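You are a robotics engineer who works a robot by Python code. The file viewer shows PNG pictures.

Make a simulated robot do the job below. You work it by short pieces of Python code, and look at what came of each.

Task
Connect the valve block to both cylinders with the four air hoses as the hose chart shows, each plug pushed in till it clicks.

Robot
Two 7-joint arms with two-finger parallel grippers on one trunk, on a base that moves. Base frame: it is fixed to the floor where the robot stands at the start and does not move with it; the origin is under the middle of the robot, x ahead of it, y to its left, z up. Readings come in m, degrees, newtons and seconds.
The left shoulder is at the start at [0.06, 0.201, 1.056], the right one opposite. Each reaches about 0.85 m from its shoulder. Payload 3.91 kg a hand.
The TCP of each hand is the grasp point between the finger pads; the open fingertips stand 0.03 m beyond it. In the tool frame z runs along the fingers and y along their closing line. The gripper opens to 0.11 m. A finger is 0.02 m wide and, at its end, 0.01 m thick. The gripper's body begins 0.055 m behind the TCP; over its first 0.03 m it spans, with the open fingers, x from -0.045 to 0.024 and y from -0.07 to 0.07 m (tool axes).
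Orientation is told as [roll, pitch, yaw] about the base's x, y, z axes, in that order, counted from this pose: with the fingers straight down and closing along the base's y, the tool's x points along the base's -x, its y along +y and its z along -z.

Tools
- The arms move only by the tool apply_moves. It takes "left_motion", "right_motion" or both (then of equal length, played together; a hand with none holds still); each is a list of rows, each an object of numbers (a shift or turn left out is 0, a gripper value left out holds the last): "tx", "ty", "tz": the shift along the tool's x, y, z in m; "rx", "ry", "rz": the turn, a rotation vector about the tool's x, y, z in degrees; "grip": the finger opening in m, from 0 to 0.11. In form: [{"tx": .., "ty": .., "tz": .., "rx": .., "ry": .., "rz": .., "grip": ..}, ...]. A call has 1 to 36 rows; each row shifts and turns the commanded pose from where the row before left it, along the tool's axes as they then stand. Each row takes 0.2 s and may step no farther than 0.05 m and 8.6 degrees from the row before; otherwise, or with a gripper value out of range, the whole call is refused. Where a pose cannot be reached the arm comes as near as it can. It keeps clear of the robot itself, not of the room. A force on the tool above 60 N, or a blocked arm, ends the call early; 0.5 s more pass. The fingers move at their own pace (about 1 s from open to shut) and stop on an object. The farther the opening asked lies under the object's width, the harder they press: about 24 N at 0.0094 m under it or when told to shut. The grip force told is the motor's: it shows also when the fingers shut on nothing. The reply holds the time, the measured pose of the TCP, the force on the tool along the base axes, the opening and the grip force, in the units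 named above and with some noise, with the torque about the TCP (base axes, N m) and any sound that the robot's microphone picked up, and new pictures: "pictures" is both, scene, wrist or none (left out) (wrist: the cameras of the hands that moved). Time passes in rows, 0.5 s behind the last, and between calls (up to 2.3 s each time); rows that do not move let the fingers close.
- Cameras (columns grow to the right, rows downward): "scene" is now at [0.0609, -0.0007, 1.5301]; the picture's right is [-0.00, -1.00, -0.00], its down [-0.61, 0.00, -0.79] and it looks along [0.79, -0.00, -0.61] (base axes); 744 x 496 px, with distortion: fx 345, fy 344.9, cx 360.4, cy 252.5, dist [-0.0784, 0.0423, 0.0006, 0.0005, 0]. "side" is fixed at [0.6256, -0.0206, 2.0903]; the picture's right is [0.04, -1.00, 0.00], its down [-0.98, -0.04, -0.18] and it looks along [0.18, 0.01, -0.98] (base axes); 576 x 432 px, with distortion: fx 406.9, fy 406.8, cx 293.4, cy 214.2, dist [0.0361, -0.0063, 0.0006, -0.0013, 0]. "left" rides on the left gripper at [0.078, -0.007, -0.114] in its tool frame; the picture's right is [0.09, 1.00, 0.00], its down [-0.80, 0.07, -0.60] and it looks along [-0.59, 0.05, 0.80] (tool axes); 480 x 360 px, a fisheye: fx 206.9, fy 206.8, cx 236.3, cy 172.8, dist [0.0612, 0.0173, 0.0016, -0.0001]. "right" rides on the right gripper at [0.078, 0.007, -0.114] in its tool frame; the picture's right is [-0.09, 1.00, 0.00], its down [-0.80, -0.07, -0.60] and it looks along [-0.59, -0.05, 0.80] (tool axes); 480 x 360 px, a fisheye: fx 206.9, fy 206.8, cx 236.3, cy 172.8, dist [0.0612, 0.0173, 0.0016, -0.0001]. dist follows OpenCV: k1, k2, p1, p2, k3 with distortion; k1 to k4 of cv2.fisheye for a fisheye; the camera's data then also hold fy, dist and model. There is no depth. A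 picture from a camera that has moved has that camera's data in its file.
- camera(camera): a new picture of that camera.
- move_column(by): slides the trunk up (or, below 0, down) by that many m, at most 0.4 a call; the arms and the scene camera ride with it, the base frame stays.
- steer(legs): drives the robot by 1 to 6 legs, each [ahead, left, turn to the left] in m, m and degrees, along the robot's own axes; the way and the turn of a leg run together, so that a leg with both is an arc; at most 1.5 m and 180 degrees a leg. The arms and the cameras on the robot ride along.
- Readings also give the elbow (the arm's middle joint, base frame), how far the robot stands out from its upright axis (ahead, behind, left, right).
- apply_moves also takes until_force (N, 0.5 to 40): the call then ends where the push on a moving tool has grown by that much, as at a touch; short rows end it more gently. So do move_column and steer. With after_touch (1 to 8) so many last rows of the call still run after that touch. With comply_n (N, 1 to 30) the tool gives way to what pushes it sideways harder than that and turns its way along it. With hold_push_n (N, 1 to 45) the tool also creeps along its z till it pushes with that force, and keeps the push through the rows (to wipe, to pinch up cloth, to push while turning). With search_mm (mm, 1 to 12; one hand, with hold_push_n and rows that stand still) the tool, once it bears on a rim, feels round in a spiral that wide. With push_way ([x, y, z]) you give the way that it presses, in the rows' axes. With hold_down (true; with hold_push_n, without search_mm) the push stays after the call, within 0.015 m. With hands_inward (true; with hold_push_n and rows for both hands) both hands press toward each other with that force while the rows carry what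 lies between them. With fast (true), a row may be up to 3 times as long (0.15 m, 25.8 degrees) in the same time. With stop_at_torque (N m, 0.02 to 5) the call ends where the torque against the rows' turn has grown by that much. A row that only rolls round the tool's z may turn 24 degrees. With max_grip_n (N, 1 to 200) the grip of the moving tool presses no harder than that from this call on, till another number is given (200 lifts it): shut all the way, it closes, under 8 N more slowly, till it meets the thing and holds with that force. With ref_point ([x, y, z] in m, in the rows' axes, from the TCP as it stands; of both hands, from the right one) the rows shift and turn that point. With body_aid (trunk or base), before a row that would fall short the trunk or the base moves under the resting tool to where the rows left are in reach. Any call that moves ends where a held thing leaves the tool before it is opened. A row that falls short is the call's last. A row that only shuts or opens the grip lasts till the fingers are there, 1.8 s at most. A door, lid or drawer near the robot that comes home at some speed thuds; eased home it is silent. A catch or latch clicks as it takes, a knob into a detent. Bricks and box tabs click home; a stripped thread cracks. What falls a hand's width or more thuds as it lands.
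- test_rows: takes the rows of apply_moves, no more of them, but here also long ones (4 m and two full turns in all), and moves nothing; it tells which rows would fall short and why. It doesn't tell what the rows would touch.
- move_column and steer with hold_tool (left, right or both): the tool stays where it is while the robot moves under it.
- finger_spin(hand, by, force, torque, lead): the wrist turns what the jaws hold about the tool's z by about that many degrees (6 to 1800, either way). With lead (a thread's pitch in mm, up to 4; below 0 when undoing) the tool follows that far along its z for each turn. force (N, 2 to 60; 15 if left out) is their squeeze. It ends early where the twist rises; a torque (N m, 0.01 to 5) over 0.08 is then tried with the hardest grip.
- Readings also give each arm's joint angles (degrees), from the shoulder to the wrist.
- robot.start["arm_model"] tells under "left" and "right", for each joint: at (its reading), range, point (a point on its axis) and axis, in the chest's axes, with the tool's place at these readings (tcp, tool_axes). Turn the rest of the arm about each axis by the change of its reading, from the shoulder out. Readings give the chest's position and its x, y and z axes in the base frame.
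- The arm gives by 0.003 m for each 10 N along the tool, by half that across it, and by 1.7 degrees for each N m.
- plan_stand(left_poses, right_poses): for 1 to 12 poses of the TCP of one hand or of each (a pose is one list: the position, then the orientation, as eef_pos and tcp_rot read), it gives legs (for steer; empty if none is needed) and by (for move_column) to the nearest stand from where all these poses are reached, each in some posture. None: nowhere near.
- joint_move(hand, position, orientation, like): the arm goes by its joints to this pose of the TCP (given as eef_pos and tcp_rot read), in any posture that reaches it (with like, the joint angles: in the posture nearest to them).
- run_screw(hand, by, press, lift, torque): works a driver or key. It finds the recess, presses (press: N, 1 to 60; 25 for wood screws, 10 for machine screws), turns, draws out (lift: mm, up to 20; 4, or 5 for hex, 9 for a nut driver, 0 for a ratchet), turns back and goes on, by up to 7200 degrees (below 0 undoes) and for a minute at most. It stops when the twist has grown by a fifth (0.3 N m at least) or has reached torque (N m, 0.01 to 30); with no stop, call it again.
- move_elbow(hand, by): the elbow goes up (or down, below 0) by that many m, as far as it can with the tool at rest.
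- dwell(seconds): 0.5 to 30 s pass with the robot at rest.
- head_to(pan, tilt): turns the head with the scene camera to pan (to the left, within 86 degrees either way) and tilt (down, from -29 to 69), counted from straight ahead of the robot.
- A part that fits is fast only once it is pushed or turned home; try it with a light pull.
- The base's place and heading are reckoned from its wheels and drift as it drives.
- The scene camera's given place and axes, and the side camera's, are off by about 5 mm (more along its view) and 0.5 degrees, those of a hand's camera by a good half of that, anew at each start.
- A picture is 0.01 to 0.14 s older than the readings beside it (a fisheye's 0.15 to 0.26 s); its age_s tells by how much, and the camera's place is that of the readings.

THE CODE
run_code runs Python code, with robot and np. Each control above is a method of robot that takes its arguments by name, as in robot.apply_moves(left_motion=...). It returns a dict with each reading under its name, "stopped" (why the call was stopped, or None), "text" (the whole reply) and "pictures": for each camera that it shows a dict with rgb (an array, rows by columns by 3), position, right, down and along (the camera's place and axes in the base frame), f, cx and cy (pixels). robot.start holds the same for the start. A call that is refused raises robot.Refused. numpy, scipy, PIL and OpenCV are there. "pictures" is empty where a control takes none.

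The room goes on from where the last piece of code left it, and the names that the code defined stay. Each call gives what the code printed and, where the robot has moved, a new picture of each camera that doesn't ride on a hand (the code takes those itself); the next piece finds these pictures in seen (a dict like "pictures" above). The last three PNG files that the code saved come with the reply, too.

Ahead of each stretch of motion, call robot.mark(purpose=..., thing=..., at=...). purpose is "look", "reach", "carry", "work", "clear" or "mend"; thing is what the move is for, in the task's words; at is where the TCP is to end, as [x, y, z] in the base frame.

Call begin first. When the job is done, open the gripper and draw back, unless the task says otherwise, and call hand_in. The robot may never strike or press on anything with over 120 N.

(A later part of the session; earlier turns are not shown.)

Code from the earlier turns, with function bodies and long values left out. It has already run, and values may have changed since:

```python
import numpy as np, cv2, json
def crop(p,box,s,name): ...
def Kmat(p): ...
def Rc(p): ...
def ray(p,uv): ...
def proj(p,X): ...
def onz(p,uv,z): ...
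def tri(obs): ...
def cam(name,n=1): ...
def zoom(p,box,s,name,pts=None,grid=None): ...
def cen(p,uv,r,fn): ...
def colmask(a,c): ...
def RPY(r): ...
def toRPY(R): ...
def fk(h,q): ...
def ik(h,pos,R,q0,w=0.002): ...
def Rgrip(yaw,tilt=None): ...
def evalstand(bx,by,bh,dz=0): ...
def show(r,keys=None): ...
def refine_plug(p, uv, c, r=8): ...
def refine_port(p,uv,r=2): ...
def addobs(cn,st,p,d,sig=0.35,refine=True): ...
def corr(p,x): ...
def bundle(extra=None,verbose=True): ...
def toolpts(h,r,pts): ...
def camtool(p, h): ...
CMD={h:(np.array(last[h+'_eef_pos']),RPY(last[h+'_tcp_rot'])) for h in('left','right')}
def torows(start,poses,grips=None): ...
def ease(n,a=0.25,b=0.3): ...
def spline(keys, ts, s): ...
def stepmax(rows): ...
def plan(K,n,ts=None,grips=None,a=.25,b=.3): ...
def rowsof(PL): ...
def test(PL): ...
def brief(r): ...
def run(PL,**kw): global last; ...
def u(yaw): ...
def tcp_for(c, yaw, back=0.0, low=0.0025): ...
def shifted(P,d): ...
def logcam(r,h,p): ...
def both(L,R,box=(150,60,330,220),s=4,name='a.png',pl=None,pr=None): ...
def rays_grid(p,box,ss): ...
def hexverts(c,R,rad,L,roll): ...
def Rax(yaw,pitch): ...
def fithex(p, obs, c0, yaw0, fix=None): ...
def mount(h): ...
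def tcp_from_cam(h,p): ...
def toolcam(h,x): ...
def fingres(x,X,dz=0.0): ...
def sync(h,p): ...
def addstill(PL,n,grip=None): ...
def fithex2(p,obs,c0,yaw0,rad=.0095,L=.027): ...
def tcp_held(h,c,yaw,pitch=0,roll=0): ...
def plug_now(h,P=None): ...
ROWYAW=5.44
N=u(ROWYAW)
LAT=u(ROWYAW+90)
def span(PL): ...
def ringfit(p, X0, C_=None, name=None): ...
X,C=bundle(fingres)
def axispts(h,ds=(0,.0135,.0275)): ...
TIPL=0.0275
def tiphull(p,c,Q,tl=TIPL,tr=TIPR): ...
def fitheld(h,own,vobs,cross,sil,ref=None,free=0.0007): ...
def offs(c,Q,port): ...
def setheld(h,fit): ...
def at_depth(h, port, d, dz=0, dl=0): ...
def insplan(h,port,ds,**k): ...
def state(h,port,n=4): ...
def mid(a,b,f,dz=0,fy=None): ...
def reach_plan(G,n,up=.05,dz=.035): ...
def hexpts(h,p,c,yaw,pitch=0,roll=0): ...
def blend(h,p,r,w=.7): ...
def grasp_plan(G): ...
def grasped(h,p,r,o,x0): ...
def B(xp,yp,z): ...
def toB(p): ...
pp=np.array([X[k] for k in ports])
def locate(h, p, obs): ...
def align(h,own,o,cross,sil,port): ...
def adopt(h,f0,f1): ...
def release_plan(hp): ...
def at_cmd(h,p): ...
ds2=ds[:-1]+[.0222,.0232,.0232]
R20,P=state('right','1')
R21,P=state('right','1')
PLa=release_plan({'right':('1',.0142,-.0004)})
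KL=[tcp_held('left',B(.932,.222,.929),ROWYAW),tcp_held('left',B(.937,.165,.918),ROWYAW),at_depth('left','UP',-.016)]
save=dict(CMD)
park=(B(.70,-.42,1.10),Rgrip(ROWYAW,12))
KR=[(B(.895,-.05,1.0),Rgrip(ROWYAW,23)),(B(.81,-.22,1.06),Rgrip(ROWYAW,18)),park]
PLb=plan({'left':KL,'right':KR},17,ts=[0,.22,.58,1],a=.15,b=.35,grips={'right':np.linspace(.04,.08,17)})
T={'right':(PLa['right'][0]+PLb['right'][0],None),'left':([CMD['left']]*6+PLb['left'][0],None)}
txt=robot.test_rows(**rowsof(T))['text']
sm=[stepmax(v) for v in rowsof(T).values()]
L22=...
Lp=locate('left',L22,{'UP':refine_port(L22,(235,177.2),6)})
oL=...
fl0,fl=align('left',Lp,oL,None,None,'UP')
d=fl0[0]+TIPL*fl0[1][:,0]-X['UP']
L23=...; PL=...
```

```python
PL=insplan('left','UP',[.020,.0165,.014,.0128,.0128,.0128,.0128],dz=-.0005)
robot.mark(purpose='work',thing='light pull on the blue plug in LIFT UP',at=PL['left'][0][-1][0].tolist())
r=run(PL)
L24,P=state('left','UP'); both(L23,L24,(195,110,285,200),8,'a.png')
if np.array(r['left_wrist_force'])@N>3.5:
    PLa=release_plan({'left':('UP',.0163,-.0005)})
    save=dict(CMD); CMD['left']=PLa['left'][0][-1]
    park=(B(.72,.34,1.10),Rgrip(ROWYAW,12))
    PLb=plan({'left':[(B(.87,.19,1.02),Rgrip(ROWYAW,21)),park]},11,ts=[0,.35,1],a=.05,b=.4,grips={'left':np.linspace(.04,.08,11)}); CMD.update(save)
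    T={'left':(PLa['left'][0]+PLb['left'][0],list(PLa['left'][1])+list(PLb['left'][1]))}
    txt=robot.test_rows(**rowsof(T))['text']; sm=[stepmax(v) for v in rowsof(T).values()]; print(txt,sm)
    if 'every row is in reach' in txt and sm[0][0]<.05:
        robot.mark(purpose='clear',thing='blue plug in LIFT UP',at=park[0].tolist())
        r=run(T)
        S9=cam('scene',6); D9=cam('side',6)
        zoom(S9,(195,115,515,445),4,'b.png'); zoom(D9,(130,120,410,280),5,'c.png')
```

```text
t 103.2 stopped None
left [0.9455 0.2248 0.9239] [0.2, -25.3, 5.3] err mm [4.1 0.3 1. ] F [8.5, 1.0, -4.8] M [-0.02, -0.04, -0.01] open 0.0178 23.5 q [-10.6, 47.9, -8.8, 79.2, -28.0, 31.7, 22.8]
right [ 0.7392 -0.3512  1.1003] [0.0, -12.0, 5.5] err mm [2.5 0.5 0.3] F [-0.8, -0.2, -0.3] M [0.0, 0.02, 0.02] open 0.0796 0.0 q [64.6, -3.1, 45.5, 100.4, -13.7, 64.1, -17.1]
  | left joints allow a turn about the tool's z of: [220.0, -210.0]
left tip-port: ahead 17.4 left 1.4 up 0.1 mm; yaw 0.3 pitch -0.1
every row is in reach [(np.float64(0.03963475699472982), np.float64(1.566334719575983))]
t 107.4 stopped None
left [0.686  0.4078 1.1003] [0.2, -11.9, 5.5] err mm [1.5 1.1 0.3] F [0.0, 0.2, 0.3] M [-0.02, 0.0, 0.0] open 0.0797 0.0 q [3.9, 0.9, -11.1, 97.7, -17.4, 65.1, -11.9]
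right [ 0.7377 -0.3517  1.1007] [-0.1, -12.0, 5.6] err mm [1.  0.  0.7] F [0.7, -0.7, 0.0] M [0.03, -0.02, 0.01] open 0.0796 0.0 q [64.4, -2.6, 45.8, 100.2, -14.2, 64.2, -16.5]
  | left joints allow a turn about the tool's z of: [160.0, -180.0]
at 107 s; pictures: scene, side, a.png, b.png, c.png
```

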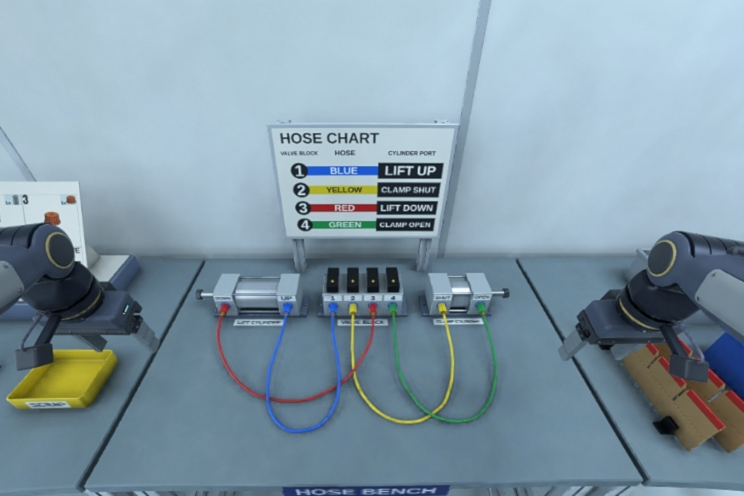

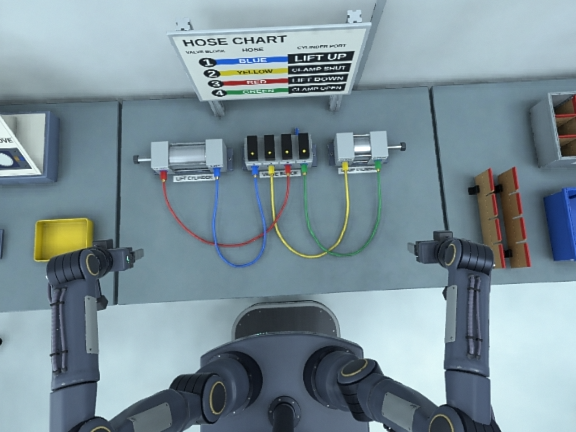

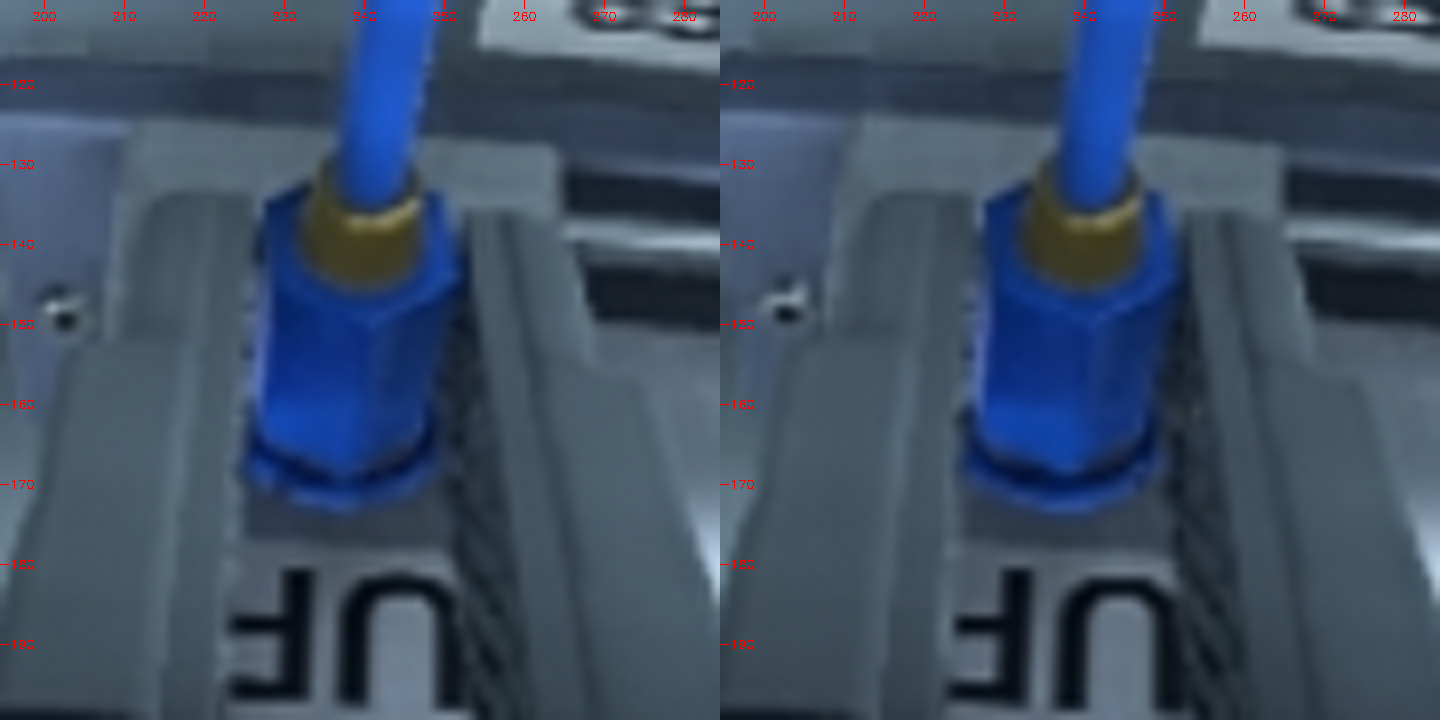

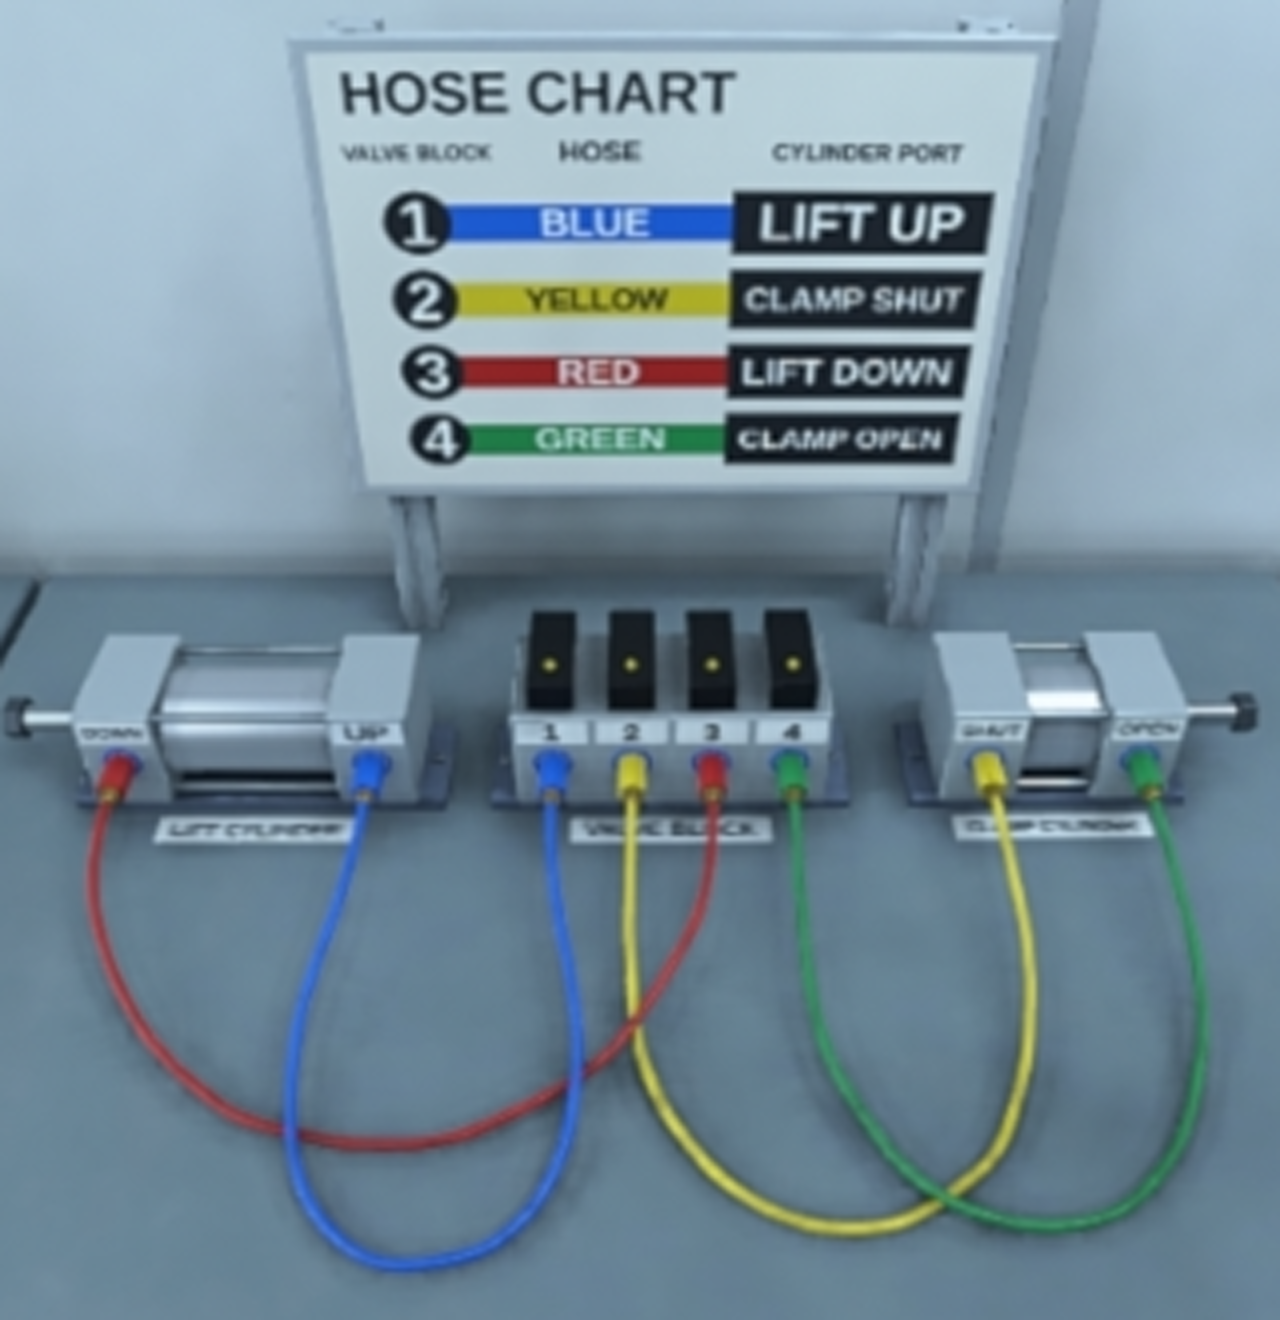

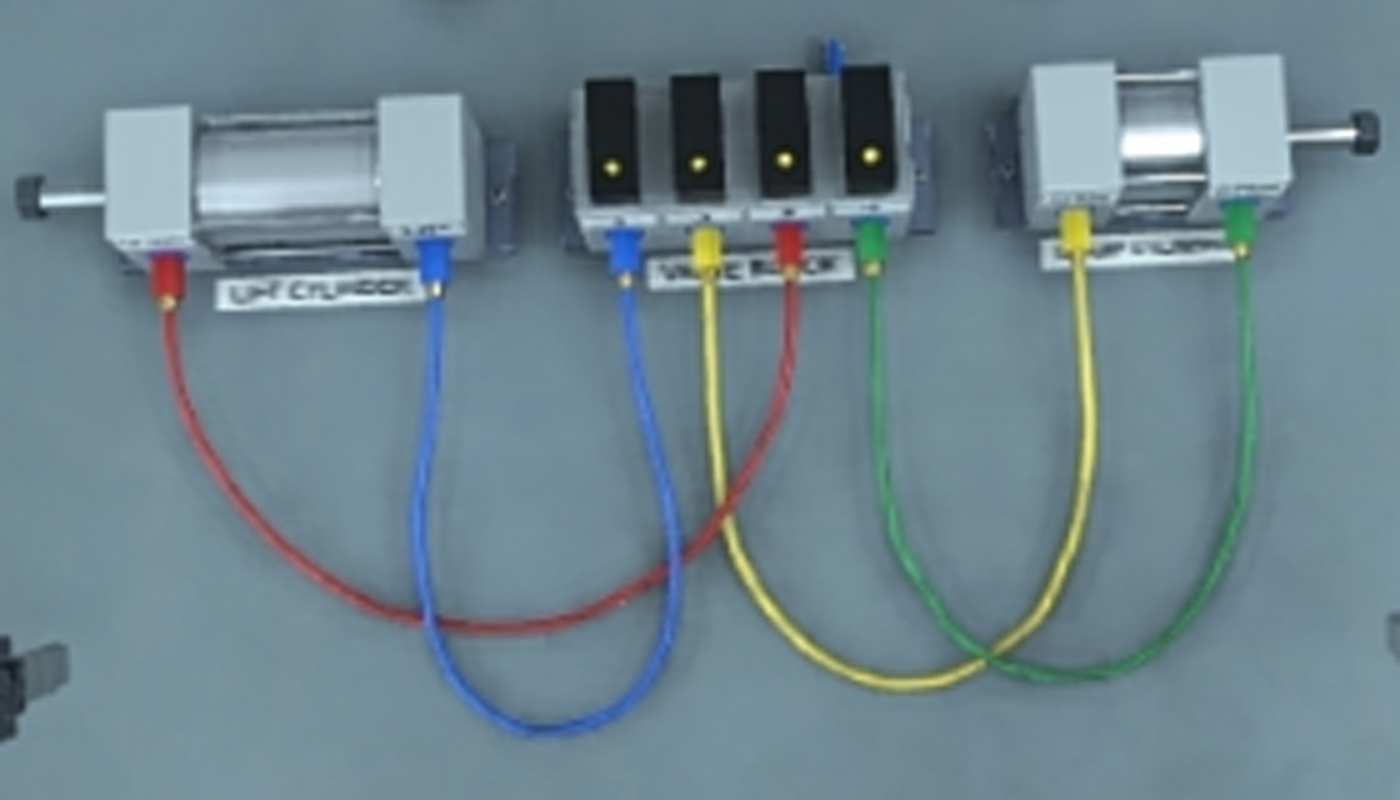

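Request:
hand_in()

```text
Handed in.
```

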